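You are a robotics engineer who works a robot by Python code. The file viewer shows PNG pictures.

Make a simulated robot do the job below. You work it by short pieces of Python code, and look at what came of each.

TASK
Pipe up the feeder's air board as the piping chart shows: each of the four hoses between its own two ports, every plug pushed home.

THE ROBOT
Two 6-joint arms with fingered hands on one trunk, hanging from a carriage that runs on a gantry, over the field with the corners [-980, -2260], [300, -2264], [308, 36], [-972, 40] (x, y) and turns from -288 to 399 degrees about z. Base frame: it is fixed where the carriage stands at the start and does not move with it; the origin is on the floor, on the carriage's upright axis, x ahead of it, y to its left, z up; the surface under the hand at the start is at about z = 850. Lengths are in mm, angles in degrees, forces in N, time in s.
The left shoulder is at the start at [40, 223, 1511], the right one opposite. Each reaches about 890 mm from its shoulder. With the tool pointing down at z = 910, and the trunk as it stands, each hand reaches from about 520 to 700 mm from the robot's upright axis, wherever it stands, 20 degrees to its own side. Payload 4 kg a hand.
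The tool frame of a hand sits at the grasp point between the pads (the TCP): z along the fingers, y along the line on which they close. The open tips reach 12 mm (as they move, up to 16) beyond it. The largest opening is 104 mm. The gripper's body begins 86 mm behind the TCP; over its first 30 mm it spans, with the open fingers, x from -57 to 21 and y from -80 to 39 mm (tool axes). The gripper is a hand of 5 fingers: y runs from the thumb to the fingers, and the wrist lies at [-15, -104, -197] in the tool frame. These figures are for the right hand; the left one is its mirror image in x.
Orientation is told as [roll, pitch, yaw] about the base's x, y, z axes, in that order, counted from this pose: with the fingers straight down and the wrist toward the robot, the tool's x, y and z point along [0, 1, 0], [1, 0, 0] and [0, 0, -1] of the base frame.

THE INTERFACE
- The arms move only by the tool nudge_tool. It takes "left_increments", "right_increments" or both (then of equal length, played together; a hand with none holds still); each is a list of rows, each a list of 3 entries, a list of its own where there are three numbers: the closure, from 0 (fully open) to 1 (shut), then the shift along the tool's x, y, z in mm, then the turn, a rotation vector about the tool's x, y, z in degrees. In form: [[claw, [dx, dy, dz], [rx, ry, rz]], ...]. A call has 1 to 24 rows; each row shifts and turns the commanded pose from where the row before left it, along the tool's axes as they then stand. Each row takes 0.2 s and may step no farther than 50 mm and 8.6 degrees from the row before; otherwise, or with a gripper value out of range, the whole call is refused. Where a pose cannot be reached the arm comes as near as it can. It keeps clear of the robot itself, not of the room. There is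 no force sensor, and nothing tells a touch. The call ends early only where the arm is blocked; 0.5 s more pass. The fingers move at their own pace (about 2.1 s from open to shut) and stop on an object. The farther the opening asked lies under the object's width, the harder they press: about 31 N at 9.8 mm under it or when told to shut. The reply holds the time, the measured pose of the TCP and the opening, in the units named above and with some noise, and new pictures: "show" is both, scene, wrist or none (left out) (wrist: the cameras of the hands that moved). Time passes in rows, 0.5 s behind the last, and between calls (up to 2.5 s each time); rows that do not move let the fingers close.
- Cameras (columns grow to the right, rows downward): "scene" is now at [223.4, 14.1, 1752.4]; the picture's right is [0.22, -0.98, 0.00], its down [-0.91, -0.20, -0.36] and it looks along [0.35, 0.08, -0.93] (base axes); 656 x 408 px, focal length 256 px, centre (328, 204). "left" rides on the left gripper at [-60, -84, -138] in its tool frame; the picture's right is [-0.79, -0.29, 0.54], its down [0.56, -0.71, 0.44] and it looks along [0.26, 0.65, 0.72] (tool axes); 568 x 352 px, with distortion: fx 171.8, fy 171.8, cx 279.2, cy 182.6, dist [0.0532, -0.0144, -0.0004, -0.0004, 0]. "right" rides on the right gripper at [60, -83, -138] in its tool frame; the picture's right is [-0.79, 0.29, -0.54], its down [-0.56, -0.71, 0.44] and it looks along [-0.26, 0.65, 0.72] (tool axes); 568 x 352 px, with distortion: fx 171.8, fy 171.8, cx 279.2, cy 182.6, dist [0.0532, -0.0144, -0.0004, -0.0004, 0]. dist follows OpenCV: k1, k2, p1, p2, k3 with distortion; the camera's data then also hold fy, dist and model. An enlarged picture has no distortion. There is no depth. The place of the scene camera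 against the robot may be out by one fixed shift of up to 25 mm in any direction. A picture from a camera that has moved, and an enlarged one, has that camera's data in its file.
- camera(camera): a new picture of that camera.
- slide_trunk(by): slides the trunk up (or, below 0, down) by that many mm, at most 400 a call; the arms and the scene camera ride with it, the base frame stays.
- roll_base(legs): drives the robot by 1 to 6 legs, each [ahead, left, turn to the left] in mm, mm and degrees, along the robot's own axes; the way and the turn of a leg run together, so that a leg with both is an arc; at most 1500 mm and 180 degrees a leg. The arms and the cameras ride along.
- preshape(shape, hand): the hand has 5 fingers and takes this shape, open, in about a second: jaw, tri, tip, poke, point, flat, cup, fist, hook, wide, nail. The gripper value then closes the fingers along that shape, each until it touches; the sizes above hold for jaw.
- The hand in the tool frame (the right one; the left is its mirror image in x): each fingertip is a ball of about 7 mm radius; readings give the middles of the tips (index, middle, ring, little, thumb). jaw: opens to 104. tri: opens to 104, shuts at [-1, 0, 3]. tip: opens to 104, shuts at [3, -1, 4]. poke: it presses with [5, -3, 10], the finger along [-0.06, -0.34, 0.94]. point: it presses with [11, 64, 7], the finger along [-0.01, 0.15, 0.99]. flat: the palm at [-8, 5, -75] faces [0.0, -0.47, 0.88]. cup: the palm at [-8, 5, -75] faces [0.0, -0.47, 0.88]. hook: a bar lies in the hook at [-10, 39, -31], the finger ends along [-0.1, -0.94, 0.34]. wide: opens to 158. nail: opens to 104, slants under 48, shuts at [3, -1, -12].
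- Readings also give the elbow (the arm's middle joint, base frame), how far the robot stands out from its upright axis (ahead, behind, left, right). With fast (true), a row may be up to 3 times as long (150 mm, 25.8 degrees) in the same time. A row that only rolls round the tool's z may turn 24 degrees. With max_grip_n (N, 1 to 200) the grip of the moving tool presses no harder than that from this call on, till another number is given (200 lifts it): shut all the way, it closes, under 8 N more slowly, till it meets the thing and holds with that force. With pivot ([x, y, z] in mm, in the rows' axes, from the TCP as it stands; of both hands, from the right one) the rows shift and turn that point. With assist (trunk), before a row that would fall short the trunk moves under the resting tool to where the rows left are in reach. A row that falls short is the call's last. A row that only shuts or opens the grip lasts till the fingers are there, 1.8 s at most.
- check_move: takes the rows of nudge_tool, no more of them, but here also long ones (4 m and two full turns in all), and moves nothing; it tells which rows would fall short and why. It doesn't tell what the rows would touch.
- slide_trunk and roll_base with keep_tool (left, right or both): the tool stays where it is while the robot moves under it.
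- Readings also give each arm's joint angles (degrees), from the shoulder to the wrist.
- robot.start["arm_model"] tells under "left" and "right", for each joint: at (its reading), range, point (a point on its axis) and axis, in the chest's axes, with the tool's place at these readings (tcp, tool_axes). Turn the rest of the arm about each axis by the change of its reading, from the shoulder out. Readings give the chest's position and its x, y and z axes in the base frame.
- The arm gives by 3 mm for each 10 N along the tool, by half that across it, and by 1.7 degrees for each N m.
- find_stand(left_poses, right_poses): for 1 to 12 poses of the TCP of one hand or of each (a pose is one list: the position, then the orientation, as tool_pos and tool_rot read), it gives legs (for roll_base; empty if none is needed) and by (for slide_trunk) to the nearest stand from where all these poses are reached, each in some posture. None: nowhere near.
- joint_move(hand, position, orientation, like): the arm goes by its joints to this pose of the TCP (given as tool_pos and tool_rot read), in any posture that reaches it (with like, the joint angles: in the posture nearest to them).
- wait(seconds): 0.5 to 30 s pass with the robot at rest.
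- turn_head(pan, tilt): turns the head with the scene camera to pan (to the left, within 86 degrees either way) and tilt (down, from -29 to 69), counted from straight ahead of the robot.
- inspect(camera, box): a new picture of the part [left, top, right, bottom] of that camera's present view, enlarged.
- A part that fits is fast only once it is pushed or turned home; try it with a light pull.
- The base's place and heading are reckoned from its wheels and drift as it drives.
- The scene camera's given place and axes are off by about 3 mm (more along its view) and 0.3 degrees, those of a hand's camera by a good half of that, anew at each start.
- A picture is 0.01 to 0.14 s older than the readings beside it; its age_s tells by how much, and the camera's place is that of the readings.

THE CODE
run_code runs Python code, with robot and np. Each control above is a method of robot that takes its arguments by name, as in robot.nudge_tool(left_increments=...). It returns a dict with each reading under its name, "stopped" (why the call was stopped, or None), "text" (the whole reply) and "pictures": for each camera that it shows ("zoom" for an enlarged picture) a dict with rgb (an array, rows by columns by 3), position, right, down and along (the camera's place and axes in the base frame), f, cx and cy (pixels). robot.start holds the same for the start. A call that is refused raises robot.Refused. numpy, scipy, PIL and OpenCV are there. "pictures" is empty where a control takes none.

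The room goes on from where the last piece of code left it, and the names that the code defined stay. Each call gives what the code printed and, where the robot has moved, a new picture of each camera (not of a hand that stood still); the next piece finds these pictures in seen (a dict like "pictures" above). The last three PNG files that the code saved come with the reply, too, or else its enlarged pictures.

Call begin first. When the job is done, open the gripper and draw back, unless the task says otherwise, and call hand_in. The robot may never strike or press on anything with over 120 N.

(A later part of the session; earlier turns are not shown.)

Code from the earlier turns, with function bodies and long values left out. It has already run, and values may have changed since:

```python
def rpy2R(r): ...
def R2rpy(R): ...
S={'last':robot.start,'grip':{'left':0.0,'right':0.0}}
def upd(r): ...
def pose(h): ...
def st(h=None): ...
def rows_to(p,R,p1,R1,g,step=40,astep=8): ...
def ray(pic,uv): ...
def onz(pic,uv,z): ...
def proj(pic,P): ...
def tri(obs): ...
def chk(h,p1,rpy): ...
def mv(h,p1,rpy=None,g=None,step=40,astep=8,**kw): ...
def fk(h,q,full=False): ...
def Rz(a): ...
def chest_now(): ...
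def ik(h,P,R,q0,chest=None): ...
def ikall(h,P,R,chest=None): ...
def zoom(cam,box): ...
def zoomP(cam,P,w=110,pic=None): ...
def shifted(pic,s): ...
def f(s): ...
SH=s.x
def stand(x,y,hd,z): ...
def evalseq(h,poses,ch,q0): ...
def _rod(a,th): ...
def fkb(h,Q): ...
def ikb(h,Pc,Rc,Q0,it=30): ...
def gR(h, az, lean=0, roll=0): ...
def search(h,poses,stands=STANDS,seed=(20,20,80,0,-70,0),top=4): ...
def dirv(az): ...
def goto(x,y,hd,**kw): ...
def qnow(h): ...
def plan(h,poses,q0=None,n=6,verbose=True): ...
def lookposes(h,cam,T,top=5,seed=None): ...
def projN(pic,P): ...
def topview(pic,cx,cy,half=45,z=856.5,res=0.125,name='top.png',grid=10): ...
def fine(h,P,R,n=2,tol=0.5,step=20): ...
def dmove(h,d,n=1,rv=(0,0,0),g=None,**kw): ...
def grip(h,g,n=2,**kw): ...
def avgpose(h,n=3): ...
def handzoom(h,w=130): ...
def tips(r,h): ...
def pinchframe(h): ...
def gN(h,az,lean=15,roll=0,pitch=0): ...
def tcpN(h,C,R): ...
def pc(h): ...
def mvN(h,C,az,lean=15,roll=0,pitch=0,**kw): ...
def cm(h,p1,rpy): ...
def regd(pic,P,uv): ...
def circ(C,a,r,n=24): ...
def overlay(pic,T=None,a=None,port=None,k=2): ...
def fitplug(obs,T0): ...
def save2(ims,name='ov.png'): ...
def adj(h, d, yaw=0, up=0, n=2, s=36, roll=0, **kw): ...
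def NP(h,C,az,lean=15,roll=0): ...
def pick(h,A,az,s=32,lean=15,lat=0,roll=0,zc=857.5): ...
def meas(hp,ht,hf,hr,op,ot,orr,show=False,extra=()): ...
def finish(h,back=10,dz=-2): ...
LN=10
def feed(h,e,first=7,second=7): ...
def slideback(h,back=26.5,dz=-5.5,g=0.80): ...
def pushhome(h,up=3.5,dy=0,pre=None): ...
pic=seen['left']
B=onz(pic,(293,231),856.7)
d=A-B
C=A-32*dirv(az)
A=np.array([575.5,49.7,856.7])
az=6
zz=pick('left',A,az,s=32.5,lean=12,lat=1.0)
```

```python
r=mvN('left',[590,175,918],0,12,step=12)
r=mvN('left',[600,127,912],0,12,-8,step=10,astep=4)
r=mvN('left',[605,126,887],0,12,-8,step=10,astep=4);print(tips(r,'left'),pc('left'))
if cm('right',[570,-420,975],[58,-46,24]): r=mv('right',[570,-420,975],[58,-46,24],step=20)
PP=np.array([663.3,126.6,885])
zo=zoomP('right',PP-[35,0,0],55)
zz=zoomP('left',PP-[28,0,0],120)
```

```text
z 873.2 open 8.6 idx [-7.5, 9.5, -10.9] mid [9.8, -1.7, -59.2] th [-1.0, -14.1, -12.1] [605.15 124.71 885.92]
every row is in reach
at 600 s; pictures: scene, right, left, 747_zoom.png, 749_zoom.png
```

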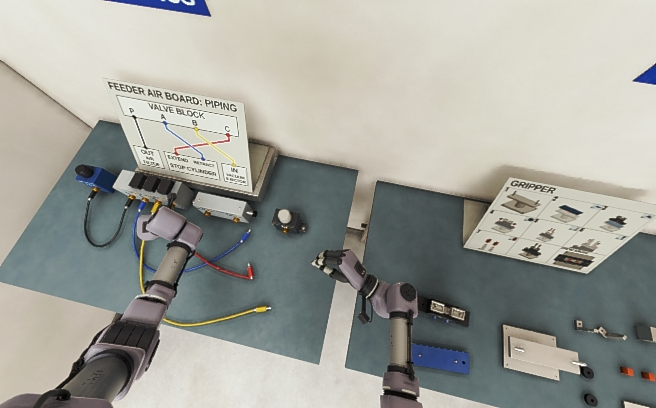

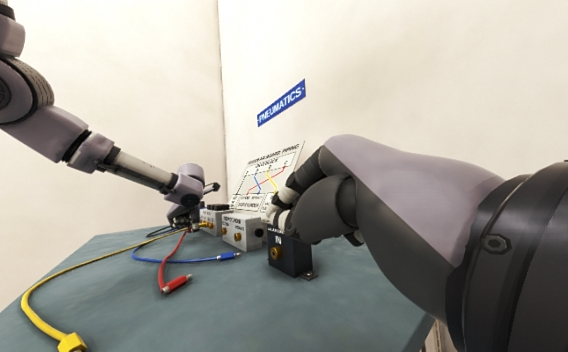

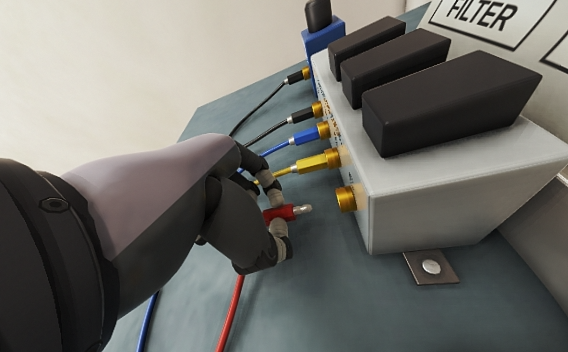

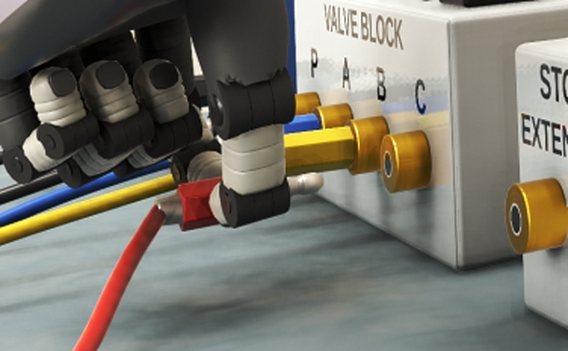

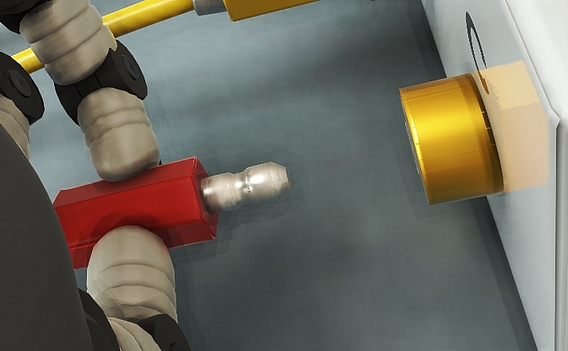

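```python
e,yw,up=meas((414,147),(288,177),(207,194),(62,229),(388,164),(321,180),(160,211))
if np.hypot(e[1],e[2])<7:
    r=adj('left',[-e[0]-5,-e[1]*0.8,-e[2]*0.8],yaw=-yw*0.7,up=-up*0.7,n=5,s=33);print(pc('left'))
    zo=zoomP('right',PP-[18,0,0],48)
    zz=zoomP('left',PP-[18,0,0],100)
```

```text
tip [640.72 127.32 883.07] yaw 1.6 up 0.7 res [ 0.3 -0.7 -0.3  0.5  0.5  0.2  0.8  0.1 -1.3 -0.3]
rel [-22.58   0.72  -1.93]
[622.91 125.49 888.31]
at 603 s; pictures: scene, left, 753_zoom.png, 755_zoom.png
```

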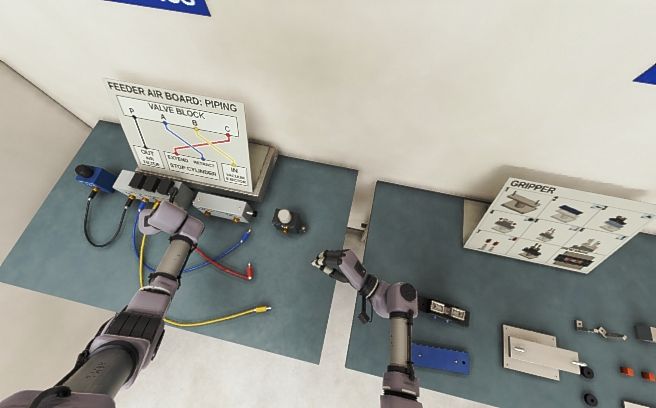

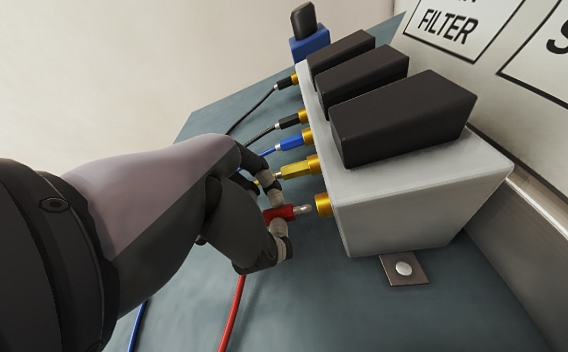

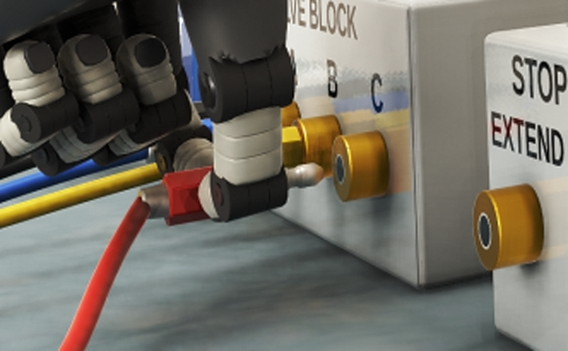

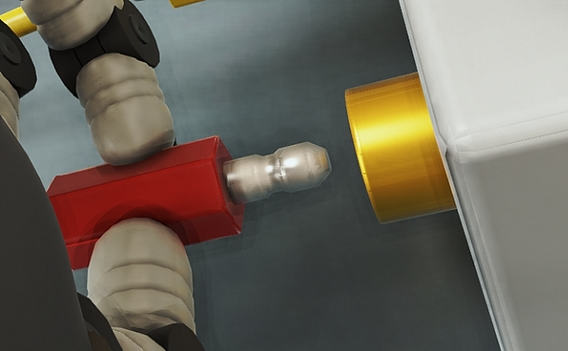

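```python
e,yw,up=meas((363,156),(327,162),(231,183),(58,222),(340,169),(321,173),(143,205))
if np.hypot(e[1],e[2])<2.2:
    r=grip('left',1.0,n=2,max_grip_n=20)
    zz,zo=feed('left',e*[1,0.8,0.8])
```

```text
tip [657.97 127.44 884.46] yaw -0.5 up 0.7 res [ 0.5 -0.4 -0.6  0.2  0.2  0.2  0.7  0.1 -0.8 -0.1]
rel [-5.33  0.84 -0.54]
open 8.3 [[-7.5, 9.5, -10.9], [9.8, -1.7, -59.2]] [-1.0, -14.1, -12.1]
z 874.1 open 8.1 idx [-7.5, 9.5, -10.9] mid [9.8, -1.7, -59.2] th [-1.0, -14.1, -12.1] [631.44 125.1  886.81]
z 874.9 open 7.2 idx [-7.5, 9.5, -10.9] mid [9.8, -1.7, -59.2] th [0.7, -12.5, -12.9] [638.56 124.59 887.6 ]
at 610 s; pictures: scene, left, 761_zoom.png, 764_zoom.png, 766_zoom.png
```

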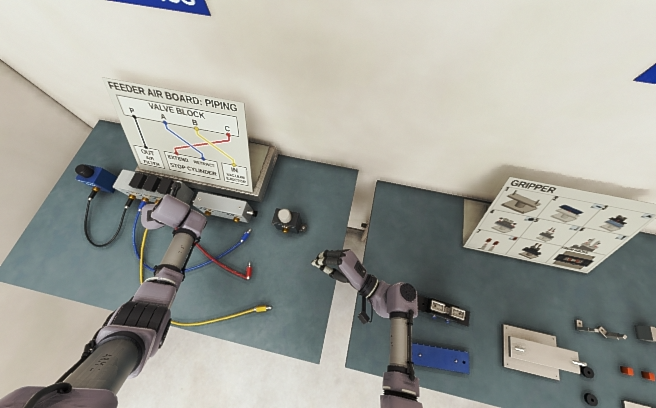

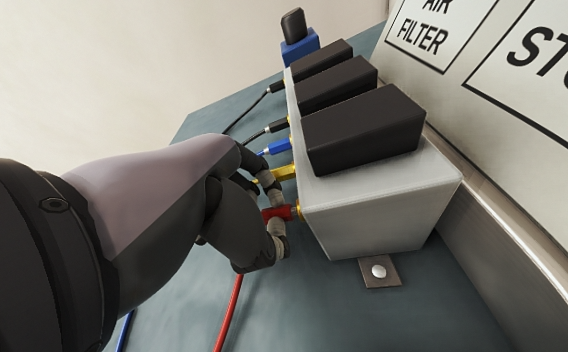

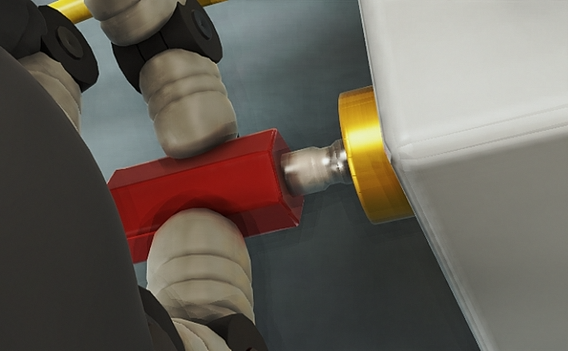

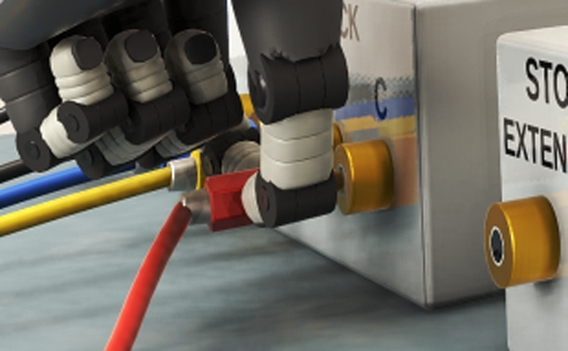

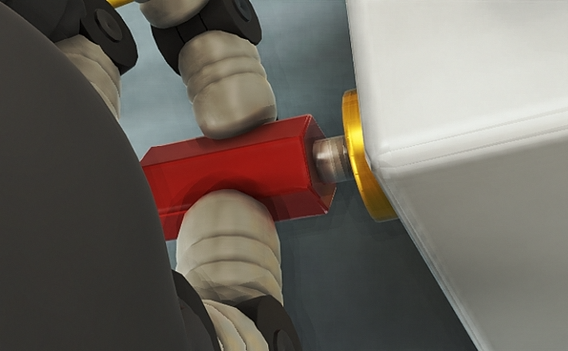

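```python
r=grip('left',0.79,n=2,max_grip_n=200)
r=dmove('left',[-18,-1,-2],n=5);print(pc('left'))
r=adj('left',[0,0,0],roll=-6,n=2,s=0);print(pc('left'),r['left_tool_rot'],R2rpy(gN('left',-1,11.5,-2)))
zz1=zoomP('left',PP-[30,0,0],110)
r=dmove('left',[-6,0,-2],n=3);print(pc('left'))
zo=zoomP('right',PP-[30,0,0],45)
zz=zoomP('left',PP-[30,0,0],110)
```

```text
open 22.6 [[-7.0, 16.9, -12.6], [10.0, -3.8, -48.0]] [-0.4, -18.7, -12.9]
[624.73 122.3  886.81]
[624.67 123.28 886.24] [-11.4, 1.4, 104.7] [-11.61   1.22 104.67]
[618.47 123.58 884.24]
at 618 s; pictures: scene, left, 772_zoom.png, 775_zoom.png, 777_zoom.png
```

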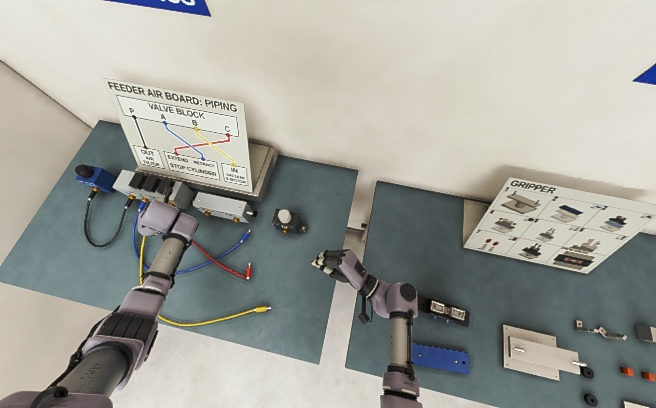

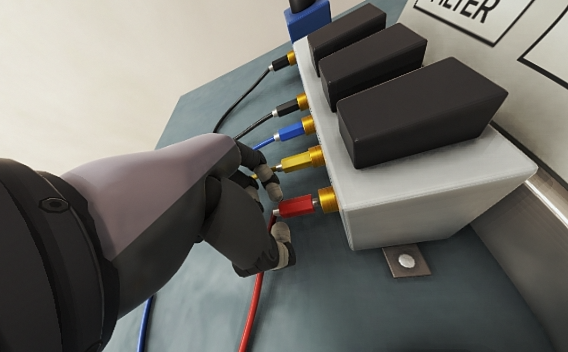

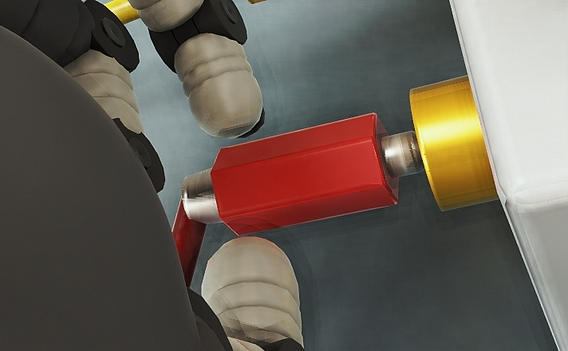

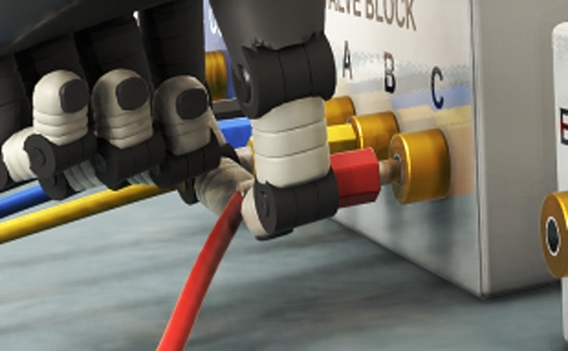

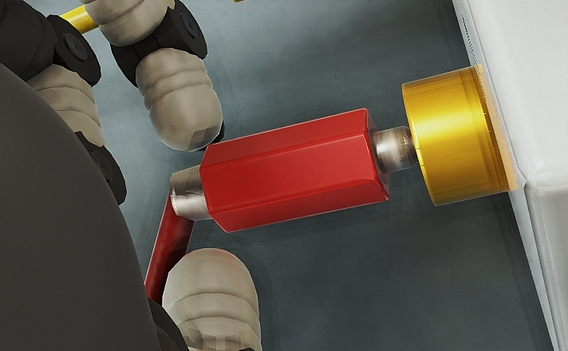

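```python
r=dmove('left',[-1.5,0,-0.5])
r=grip('left',1.0,n=3,max_grip_n=12);print(tips(r,'left'),pc('left'))
zo=zoomP('right',PP-[30,0,0],45)
zz=zoomP('left',PP-[30,0,0],110)
```

```text
open 3.1 [[-6.9, 9.7, -11.2], [10.1, -5.1, -46.4]] [0.5, -8.3, -11.9]
z 871.0 open 3.1 idx [-6.9, 9.7, -11.2] mid [10.1, -5.1, -46.4] th [0.5, -8.3, -11.9] [616.07 122.98 883.94]
at 622 s; pictures: scene, left, 782_zoom.png, 784_zoom.png
```

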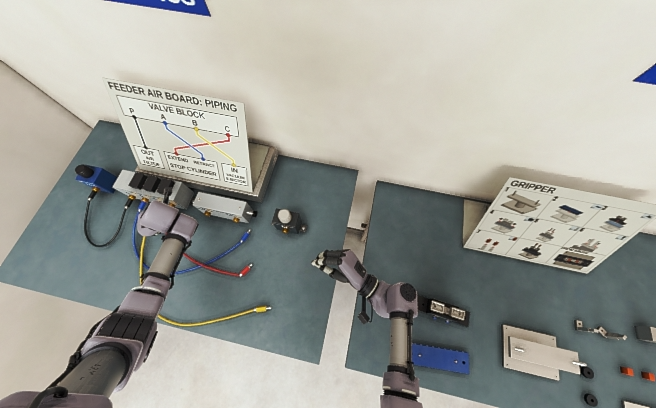

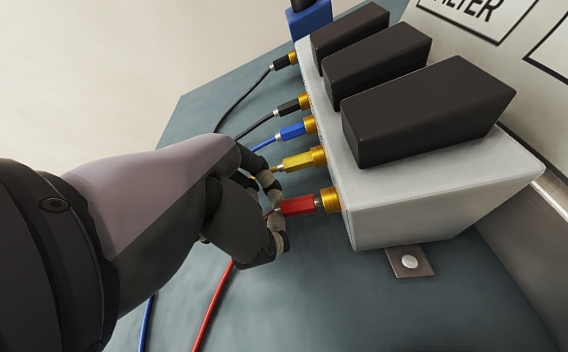

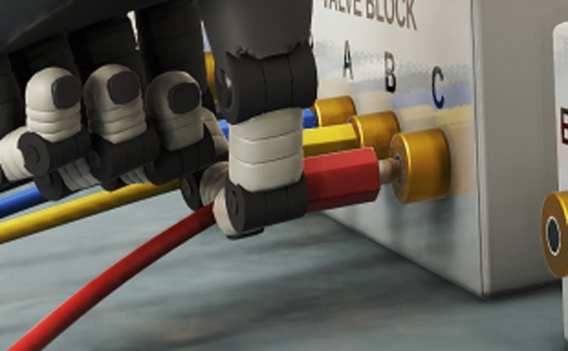

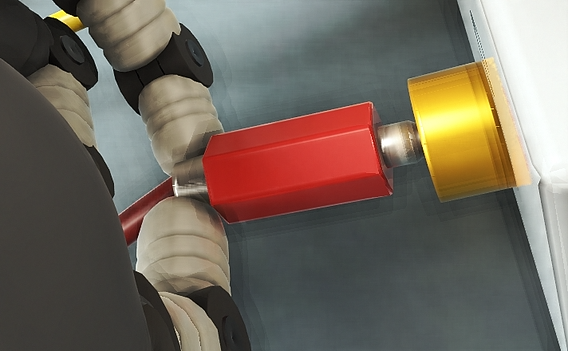

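```python
r=grip('left',1.0,n=2,max_grip_n=25)
r=dmove('left',[1,0,2.5],n=2);print(tips(r,'left'),pc('left'))
zz1=zoomP('left',PP-[25,0,0],110)
r=dmove('left',[8,0,1.5],n=4);print(tips(r,'left'),pc('left'))
r=dmove('left',[7,0,1.0],n=4);print(tips(r,'left'),pc('left'))
zo=zoomP('right',PP-[25,0,0],45)
zz=zoomP('left',PP-[25,0,0],110)
```

```text
open 3.8 [[-7.1, 7.7, -12.8], [9.7, -3.3, -58.5]] [0.6, -8.0, -13.0]
z 872.6 open 3.7 idx [-7.1, 7.7, -12.8] mid [10.1, -2.4, -59.2] th [0.6, -8.0, -13.0] [617.97 123.49 885.54]
z 872.6 open 3.1 idx [-7.2, 8.1, -12.4] mid [10.1, -2.4, -59.2] th [-0.2, -6.2, -13.5] [619.54 123.88 885.53]
z 872.7 open 3.2 idx [-7.2, 8.1, -12.4] mid [10.1, -2.4, -59.2] th [-0.2, -6.2, -13.5] [621.77 123.42 885.63]
at 629 s; pictures: scene, left, 789_zoom.png, 793_zoom.png, 795_zoom.png
```

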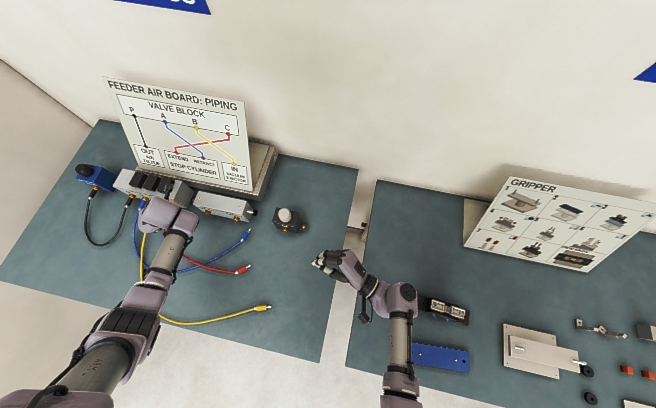

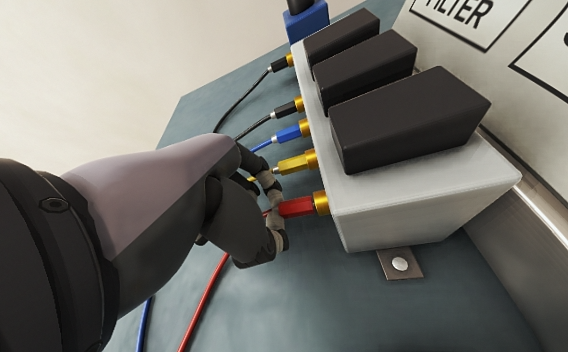

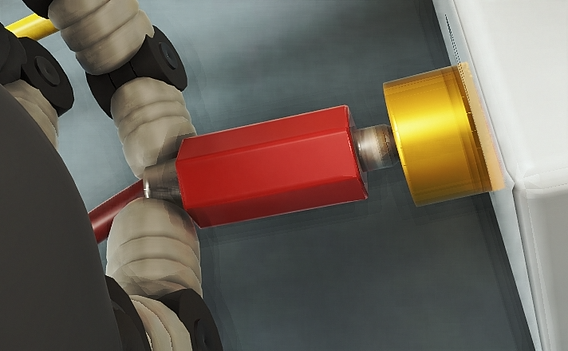

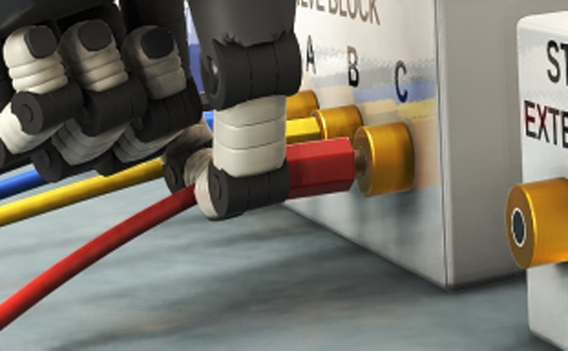

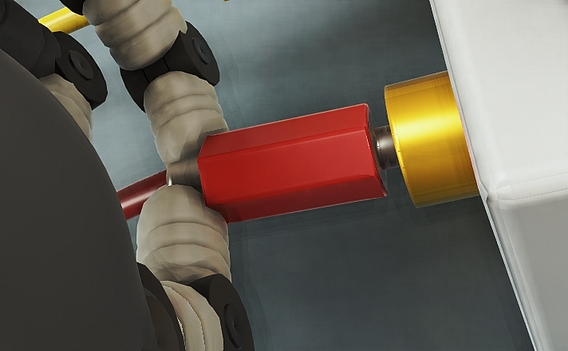

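```python
r=dmove('left',[1,-2.5,0.5],n=2);print(tips(r,'left'),pc('left'))
zz1=zoomP('left',PP-[25,0,0],110)
r=dmove('left',[3,0,0.3],n=2);print(tips(r,'left'),pc('left'))
zo=zoomP('right',PP-[25,0,0],45)
zz=zoomP('left',PP-[25,0,0],110)
```

```text
z 873.5 open 3.6 idx [-7.2, 8.1, -12.4] mid [10.1, -2.4, -59.2] th [-0.2, -6.2, -13.5] [624.93 123.33 886.44]
z 873.2 open 3.6 idx [-6.6, 7.8, -12.5] mid [10.1, -2.4, -59.2] th [-0.2, -6.2, -13.5] [625.51 122.83 886.13]
at 634 s; pictures: scene, 799_zoom.png, 802_zoom.png, 804_zoom.png
```

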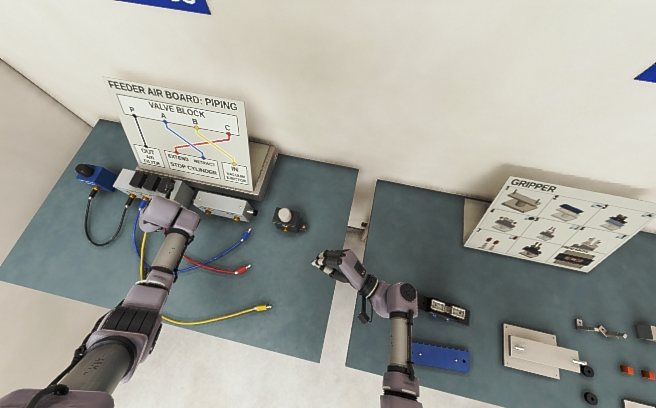

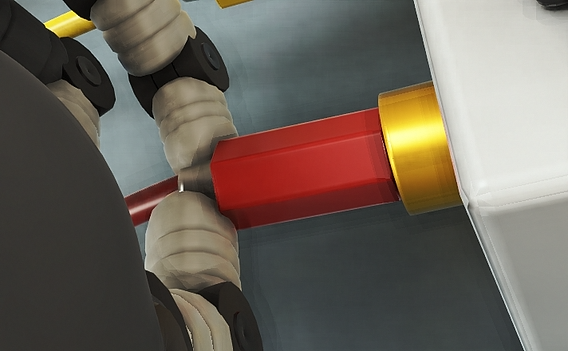

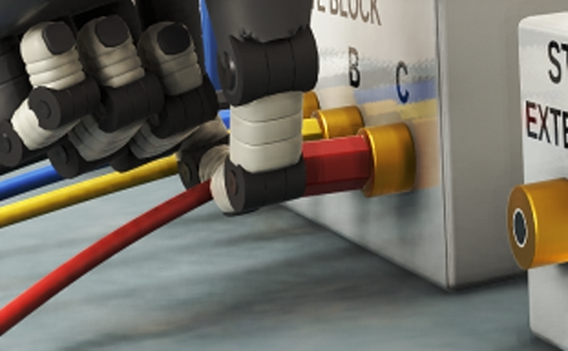

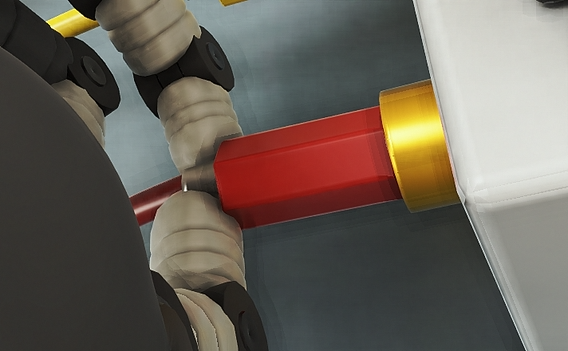

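```python
zz=finish('left',back=11)
r=mvN('left',[560,60,990],-10,LN)
zs=zoomP('scene',[520,-170,857],170)
```

```text
z 872.5 open 2.8 idx [-6.6, 7.8, -12.5] mid [10.1, -2.4, -59.2] th [-0.2, -6.2, -13.5] [624.27 120.81 885.45]
open 3.0 [[-7.0, 8.8, -12.2], [10.1, -2.4, -59.2]] [-0.1, -6.5, -12.5]
z 874.9 open 2.6 idx [-7.0, 8.8, -12.2] mid [10.1, -2.4, -59.2] th [-0.1, -7.6, -13.2] [621.53 120.82 887.85]
open 24.9 [[-8.6, 19.1, -12.2], [10.4, -4.6, -46.9]] [-1.3, -20.9, -12.9]
z 920.4 open 24.9 idx [-8.6, 19.1, -12.2] mid [10.4, -4.6, -46.9] th [-1.3, -20.9, -12.9] [610.97 119.88 933.34]
at 643 s; pictures: scene, right, left, 810_zoom.png, 814_zoom.png, 817_zoom.png
```

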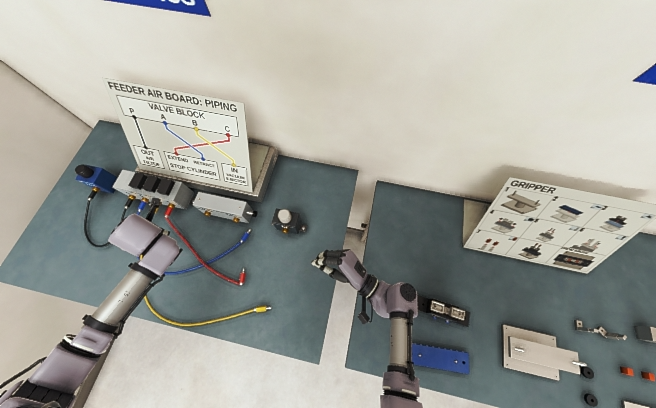

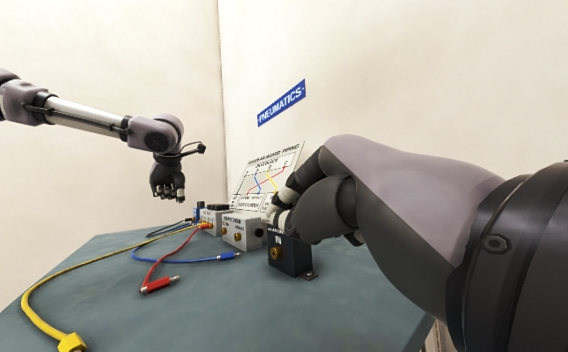

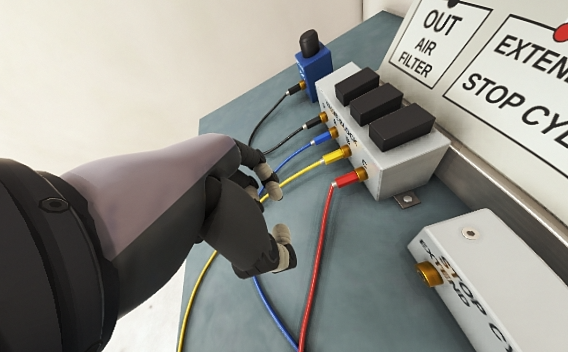

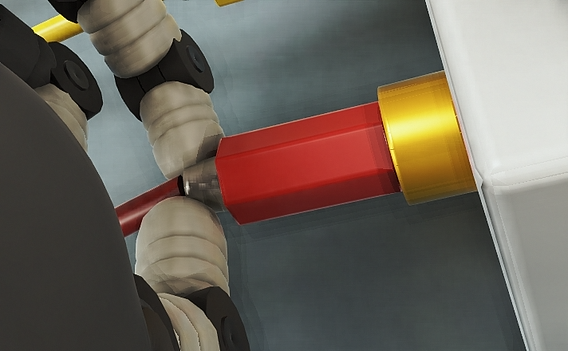

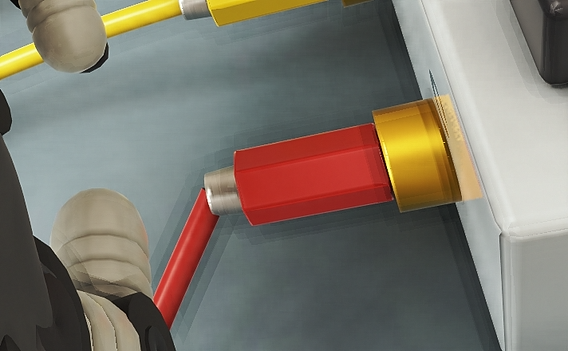

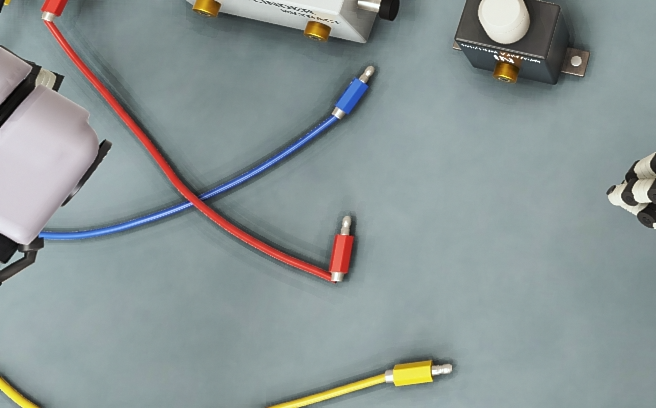

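```python
z_=shifted(zs,SH)
A=onz(z_,(347,215),856.7);B=onz(z_,(337,281),856.7);d=A-B;az=np.degrees(np.arctan2(d[1],d[0]));print(A,B,az)
C=A-32*dirv(az)
m=plan('left',[NP('left',[C[0]+30,C[1],950],az,12),NP('left',[C[0]-5,C[1],902],az,12),NP('left',[C[0],C[1],858],az,12),NP('left',[C[0],C[1],905],az,12),NP('left',[520,-50,905],0,12),NP('left',[645,-7,885],0,12)])
```

```text
[ 521.86 -179.51  856.7 ] [ 468.82 -189.29  856.7 ] 10.451351264307275
  plan [ 518.64 -184.33  936.99] [-19. -14. 105. -48. -90. 119.] margin 9.4 elbow [ 206. -355. 1154.] wrist [ 511. -292. 1133.]
  plan [ 483.64 -184.33  888.99] [-24. -12.  99. -47. -82. 126.] margin 9.6 elbow [ 178. -347. 1160.] wrist [ 476. -292. 1085.]
  plan [ 488.64 -184.33  844.99] [-21. -10.  89. -46. -77. 132.] margin 11.0 elbow [ 193. -336. 1153.] wrist [ 481. -292. 1041.]
  plan [ 488.64 -184.33  891.99] [-23. -12.  99. -47. -83. 125.] margin 10.6 elbow [ 182. -347. 1159.] wrist [ 481. -292. 1088.]
  plan [518.45 -48.71 891.99] [-22.  12.  98. -24. -79. 120.] margin 14.7 elbow [ 189. -201. 1157.] wrist [ 492. -153. 1088.]
  plan [643.45  -5.71 871.99] [  1.  14.  72. -22. -74. 116.] margin 35.8 elbow [ 323. -190. 1146.] wrist [ 617. -110. 1068.]
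at 643 s; pictures: none, as the robot has not moved
```

```python
r=dmove('right',[0,0,55],n=3)
r=goto(235,-600,0)
m=plan('left',[NP('left',[C[0]+30,C[1],950],az,12),NP('left',[C[0]-5,C[1],902],az,12),NP('left',[C[0],C[1],858],az,12),NP('left',[520,-50,905],0,12),NP('left',[645,-7,885],0,12)])
r=mvN('left',[C[0]+30,C[1],950],az,12);r=mvN('left',[C[0]-6,C[1]-1,902],az,12,step=20,g=0.75)
zz=zoomP('left',C+8*dirv(az),130)
topview(zz,C[0],C[1],half=45)
```

```text
left [545.2, -42.7, 975.8] [-9.7, 3.0, 96.0] open 24.9 J [-23.8, 39.9, 0.0, 105.1, 1.3, -81.6, 115.8] elb [192.9, -154.8, 1225.8]
right [557.8, -526.2, 1013.6] [58.0, -46.1, 23.6] open 0.0 J [-15.4, -11.4, 0.0, 95.2, 91.5, -70.0, -67.6] elb [212.0, -757.8, 1149.6]
base [234.0, -600.7, -0.0] chest [233.3, -600.2, 1480.1] t 647.4
  plan [ 518.64 -184.33  936.99] [-17.   7. 104. -28. -94. 122.] margin 20.9 elbow [ 201. -338. 1145.] wrist [ 511. -292. 1133.]
  plan [ 483.64 -184.33  888.99] [-22.   6.  99. -29. -85. 127.] margin 22.3 elbow [ 174. -342. 1151.] wrist [ 476. -292. 1085.]
  plan [ 488.64 -184.33  844.99] [-19.   5.  88. -30. -78. 130.] margin 28.1 elbow [ 191. -347. 1146.] wrist [ 481. -292. 1041.]
  plan [518.45 -48.71 891.99] [-20.  28.  90.  -9. -74. 122.] margin 31.7 elbow [ 198. -217. 1183.] wrist [ 492. -153. 1088.]
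  plan [643.45  -5.71 871.99] [  8.  24.  57. -13. -64. 112.] margin 42.1 elbow [ 348. -239. 1173.] wrist [ 617. -110. 1068.]
at 651 s; pictures: scene, right, left, top.png
```

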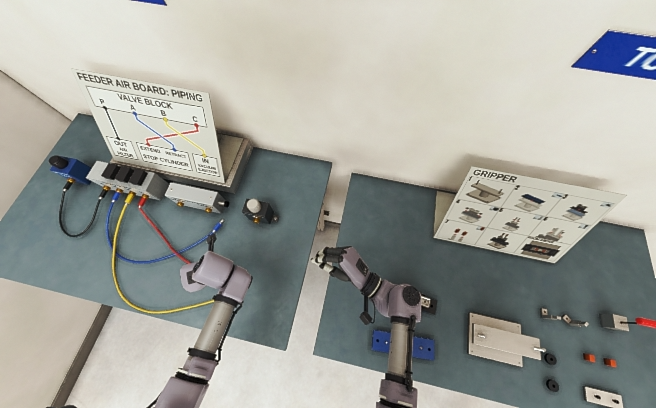

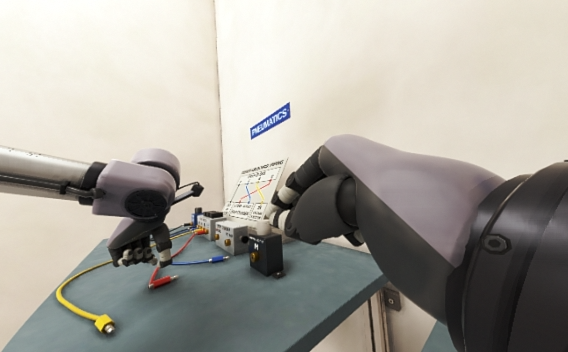

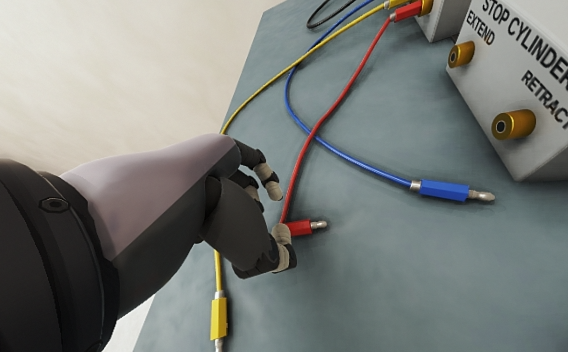

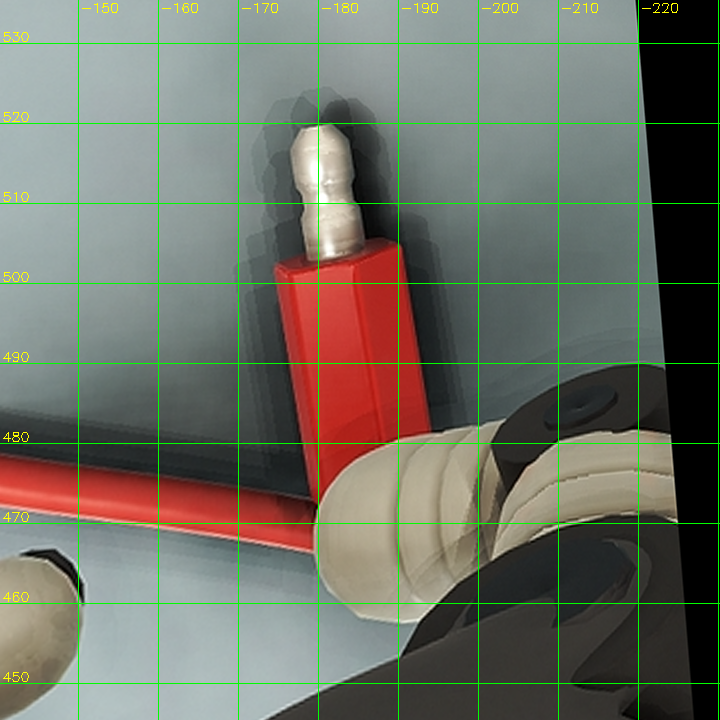

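```python
A=np.array([519.7,-180,856.7]);az=9
zz=pick('left',A,az,s=31,lean=12,lat=0.5)
if 5<S['last']['left_opening']<11:
    r=grip('left',1.0,n=2,max_grip_n=16)
    r=mvN('left',[490,-170,905],5,12,step=12)
    r=mvN('left',[540,-70,905],0,12,step=12);print(tips(r,'left'))
```

```text
[ 488.7  -183.73  865.31]
[ 488.43 -184.09  858.8 ]
open 14.0 [[-7.4, 13.7, -12.3], [9.3, -3.1, -56.4]] [-0.2, -13.5, -14.0]
z 846.9 open 14.0 idx [-7.4, 13.7, -12.3] mid [9.3, -3.1, -56.4] th [-0.2, -13.5, -14.0] [ 489.34 -182.52  859.9 ]
z 869.1 open 11.3 idx [-6.8, 11.5, -11.6] mid [9.9, -2.0, -57.0] th [-0.2, -13.5, -14.0]
open 8.2 [[-7.6, 9.9, -12.1], [9.5, -1.7, -58.4]] [0.2, -12.8, -13.1]
z 869.0 open 8.2 idx [-7.6, 9.9, -12.1] mid [9.5, -1.7, -58.4] th [0.2, -12.8, -13.1]
open 8.1 [[-7.6, 9.9, -12.1], [9.5, -1.7, -58.4]] [0.2, -12.8, -13.1]
z 894.0 open 8.1 idx [-7.6, 9.9, -12.1] mid [10.0, -3.3, -59.5] th [0.2, -12.8, -13.1]
at 665 s; pictures: scene, left, 830_zoom.png, 835_zoom.png
```

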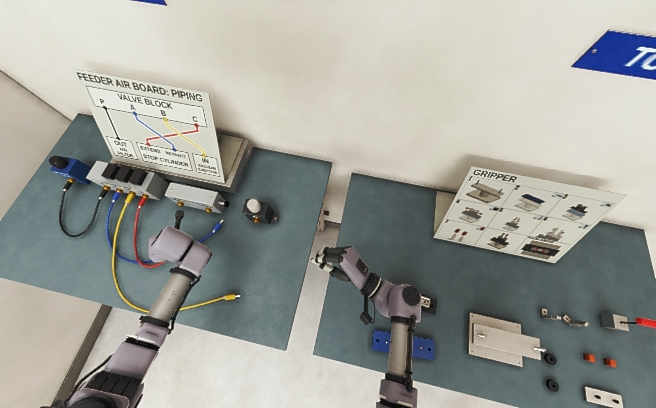

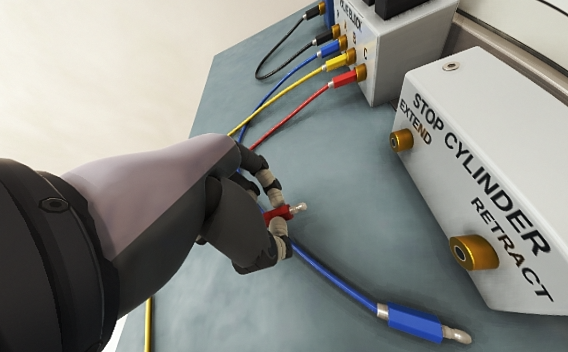

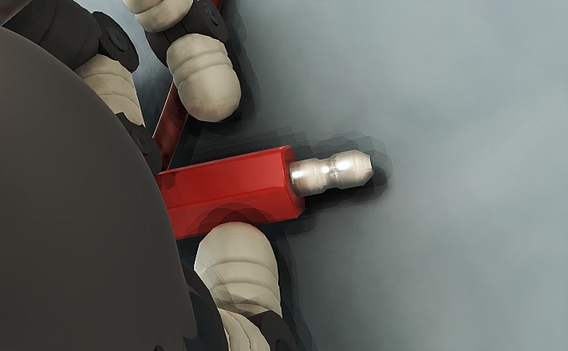

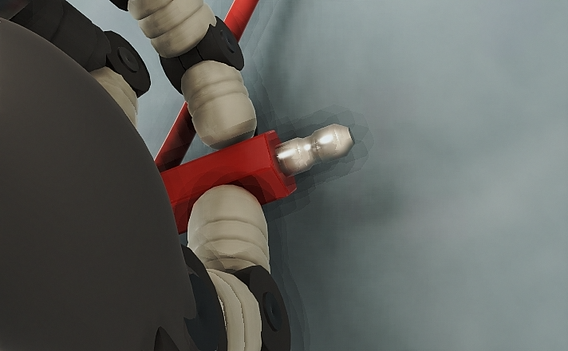

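```python
r=mvN('left',[606,-8,887],0,12,step=10,astep=4);print(tips(r,'left'),pc('left'))
if cm('right',[560,-470,990],[58,-46,24]): r=mv('right',[560,-470,990],[58,-46,24],step=20)
PP=np.array([663.0,-7,885])
zo=zoomP('right',PP-[35,0,0],55)
zz=zoomP('left',PP-[28,0,0],120)
```

```text
z 873.9 open 8.1 idx [-7.6, 9.9, -12.1] mid [10.0, -3.3, -59.5] th [0.2, -12.8, -13.1] [606.17  -6.95 886.9 ]
right hand would fall short: row 1 (row 1: the arm would meet the robot's body; short by 59.0 mm and 0.0 degrees; the last pose is in reach with the trunk moved by 100.0 mm; with assist the robot looks for a place from which the rows are in reach)
at 670 s; pictures: scene, left, 843_zoom.png, 845_zoom.png
```

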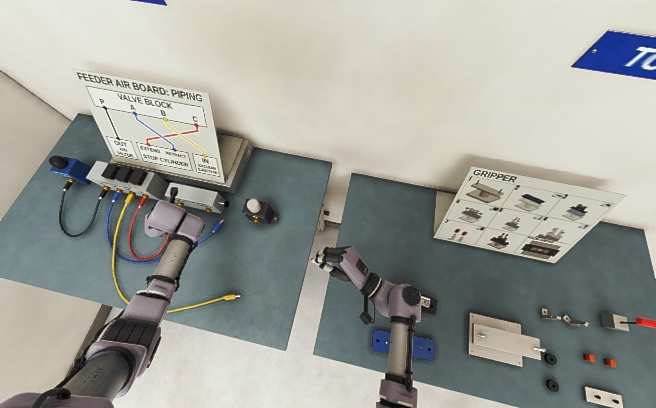

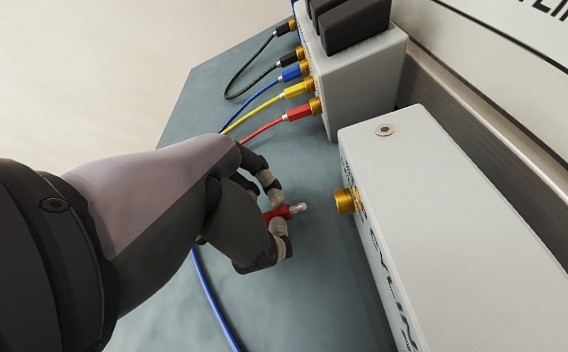

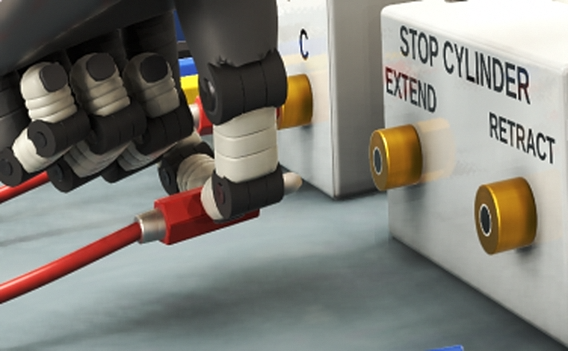

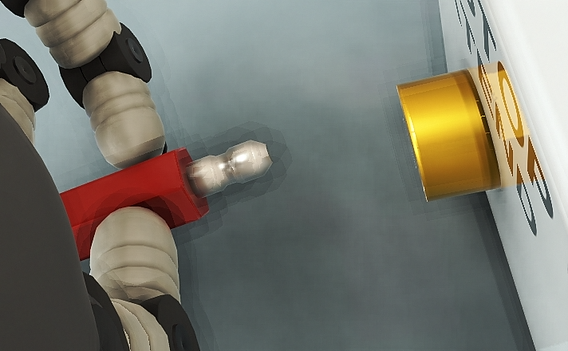

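```python
e,yw,up=meas((412,142.5),(267,154),(189,183),None,(378,160),(298,181),(141,229),show=True)
print(pc('left'))
```

```text
tip [637.25  -1.86 882.13] yaw 8.8 up 3.1 res [-0.4 -0.3  0.1  0.3  0.6  0.1 -0.2 -0. ]
rel [-25.75   5.14  -2.87]
[606.17  -6.95 886.9 ]
at 670 s; pictures: ov.png
```

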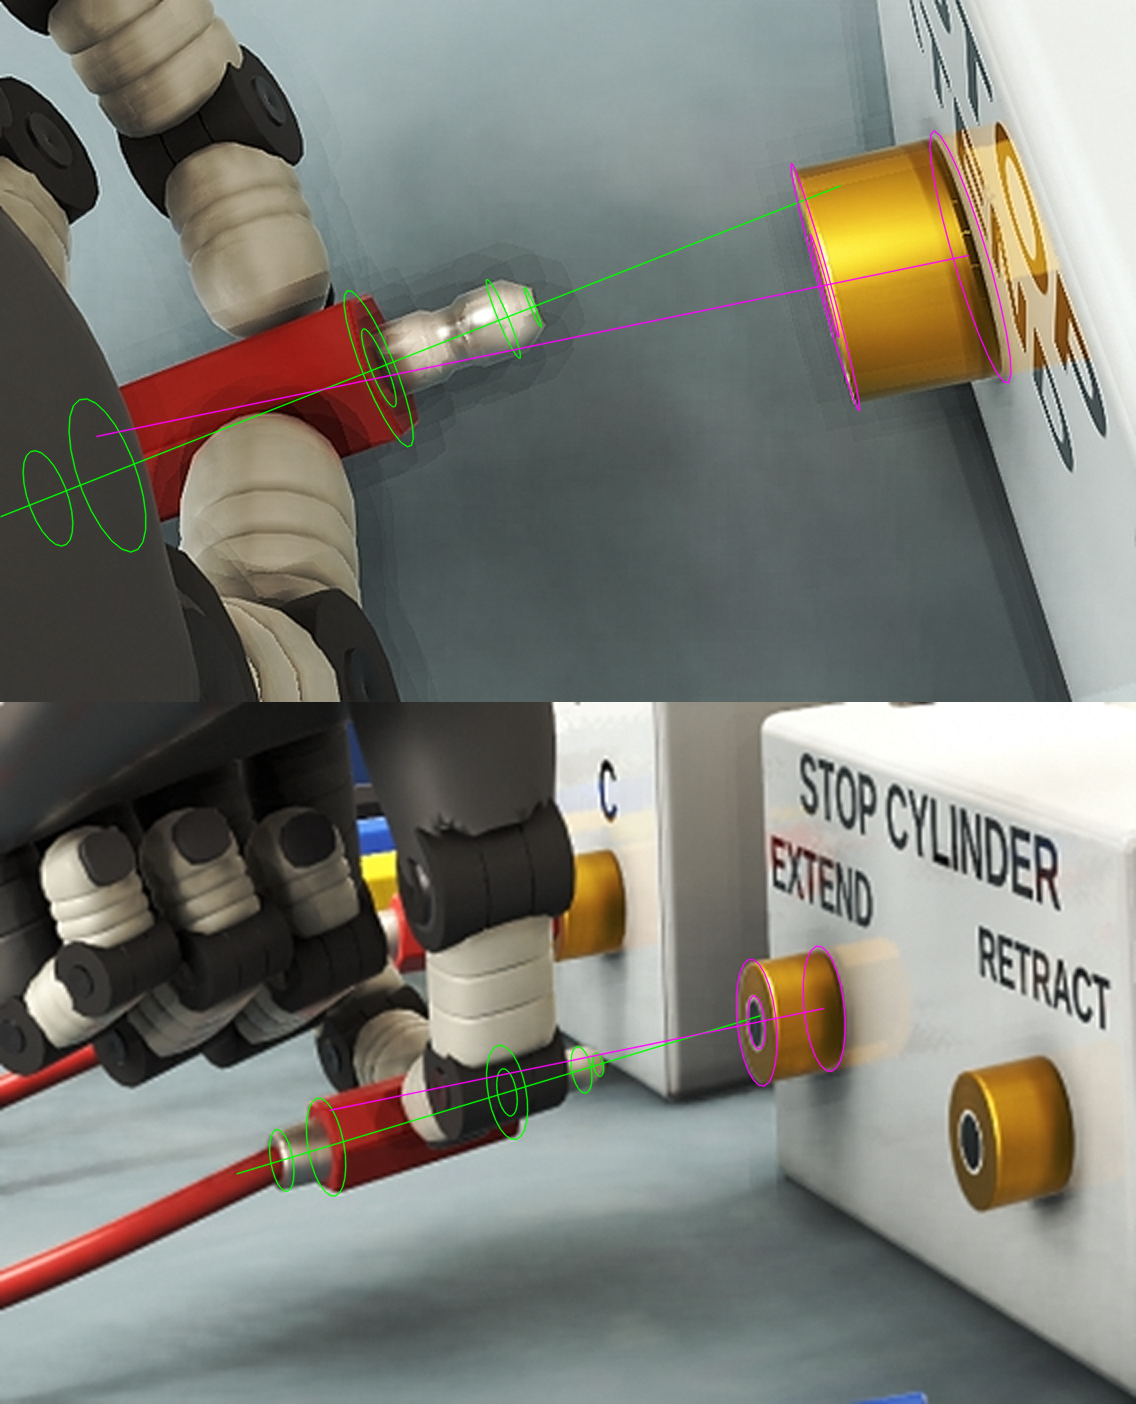

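```python
r=adj('left',[-e[0]-5,-e[1]*0.8,-e[2]*0.9],yaw=-7,up=-2.5,n=5,s=29);print(pc('left'))
zo=zoomP('right',PP-[18,0,0],48)
zz=zoomP('left',PP-[18,0,0],100)
```

```text
[629.04  -8.97 890.82]
at 674 s; pictures: scene, left, 849_zoom.png, 851_zoom.png
```

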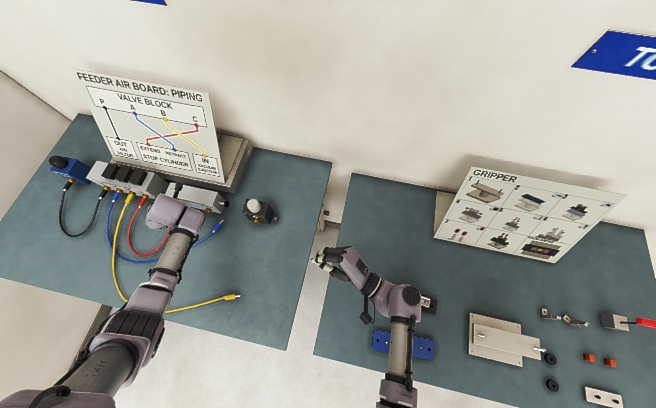

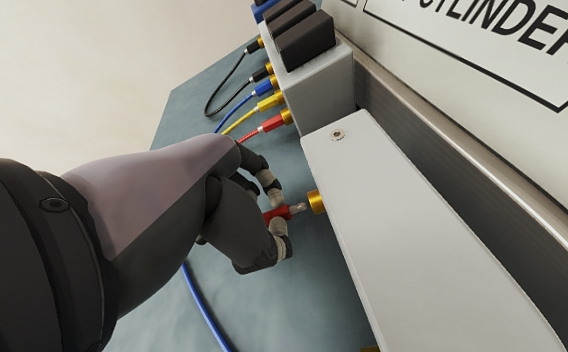

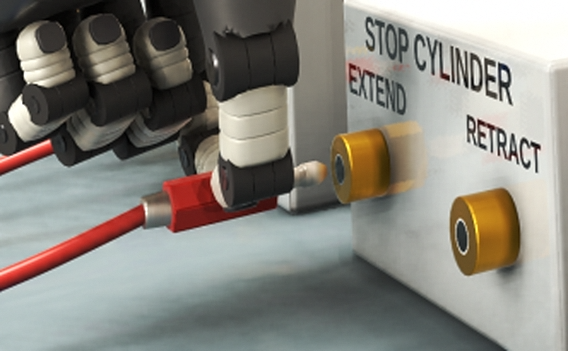

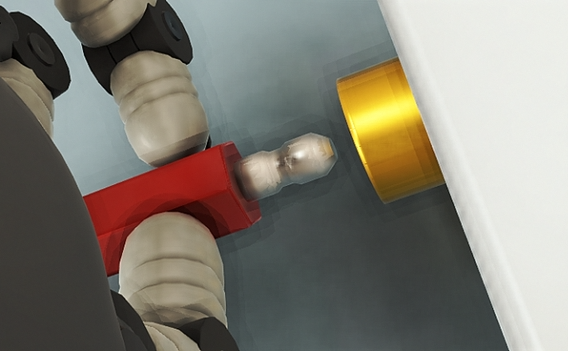

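```python
e,yw,up=meas((360.5,142),(333,149),(240,183),None,(340,168),(325,171),(144,212))
if np.hypot(e[1],e[2])<2.2:
    r=grip('left',1.0,n=2,max_grip_n=18)
    zz,zo=feed('left',e*[1,0.8,0.8],7,6)
```

```text
tip [658.54  -6.45 884.9 ] yaw -0.2 up 1.2 res [-0.1 -0.   0.1  0.   0.  -0.  -0.1 -0. ]
rel [-4.46  0.55 -0.1 ]
open 8.1 [[-7.6, 9.9, -12.1], [10.0, -3.3, -59.5]] [0.2, -12.8, -13.1]
z 876.2 open 8.2 idx [-7.6, 9.9, -12.1] mid [10.0, -3.3, -59.5] th [0.8, -12.8, -13.5] [636.95  -7.97 889.12]
z 878.2 open 7.4 idx [-7.6, 9.9, -12.1] mid [10.0, -3.3, -59.5] th [0.8, -12.8, -13.5] [642.65  -9.64 891.12]
at 680 s; pictures: scene, left, 857_zoom.png, 860_zoom.png, 862_zoom.png
```

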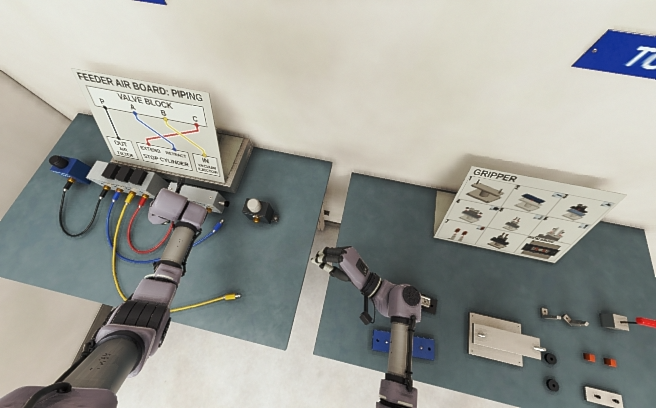

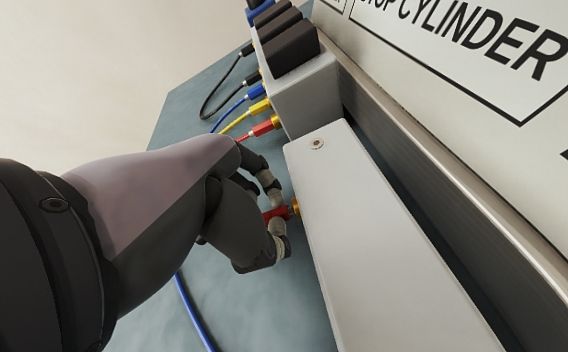

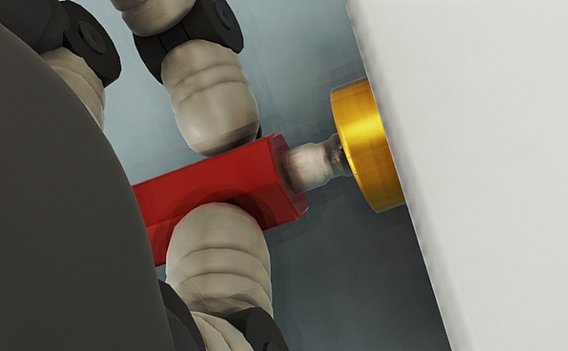

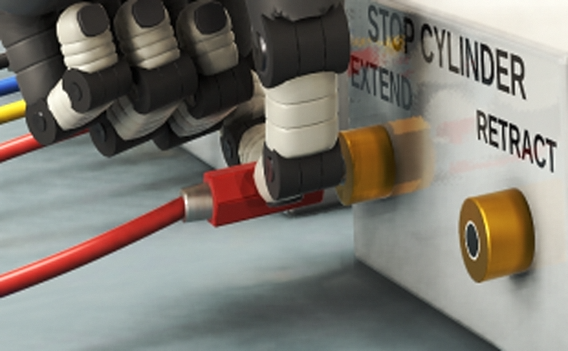

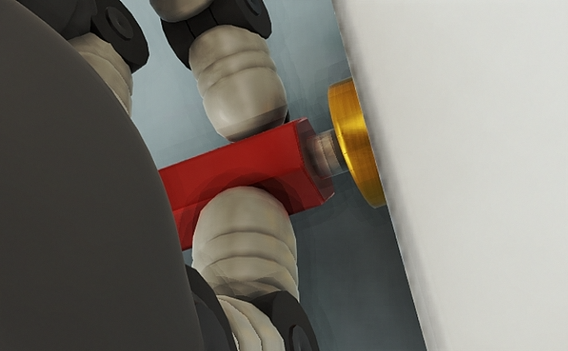

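```python
r=grip('left',0.79,n=2,max_grip_n=200)
r=dmove('left',[-22,0.5,-5],n=5)
r=adj('left',[-9,0,-2.5],yaw=7,n=3,s=0);print(pc('left'))
zo=zoomP('right',PP-[30,0,0],45)
zz=zoomP('left',PP-[30,0,0],110)
```

```text
open 22.0 [[-6.9, 16.5, -11.8], [9.7, -3.9, -47.7]] [0.0, -19.0, -12.9]
[613.97 -10.02 883.33]
at 687 s; pictures: scene, left, 868_zoom.png, 870_zoom.png
```

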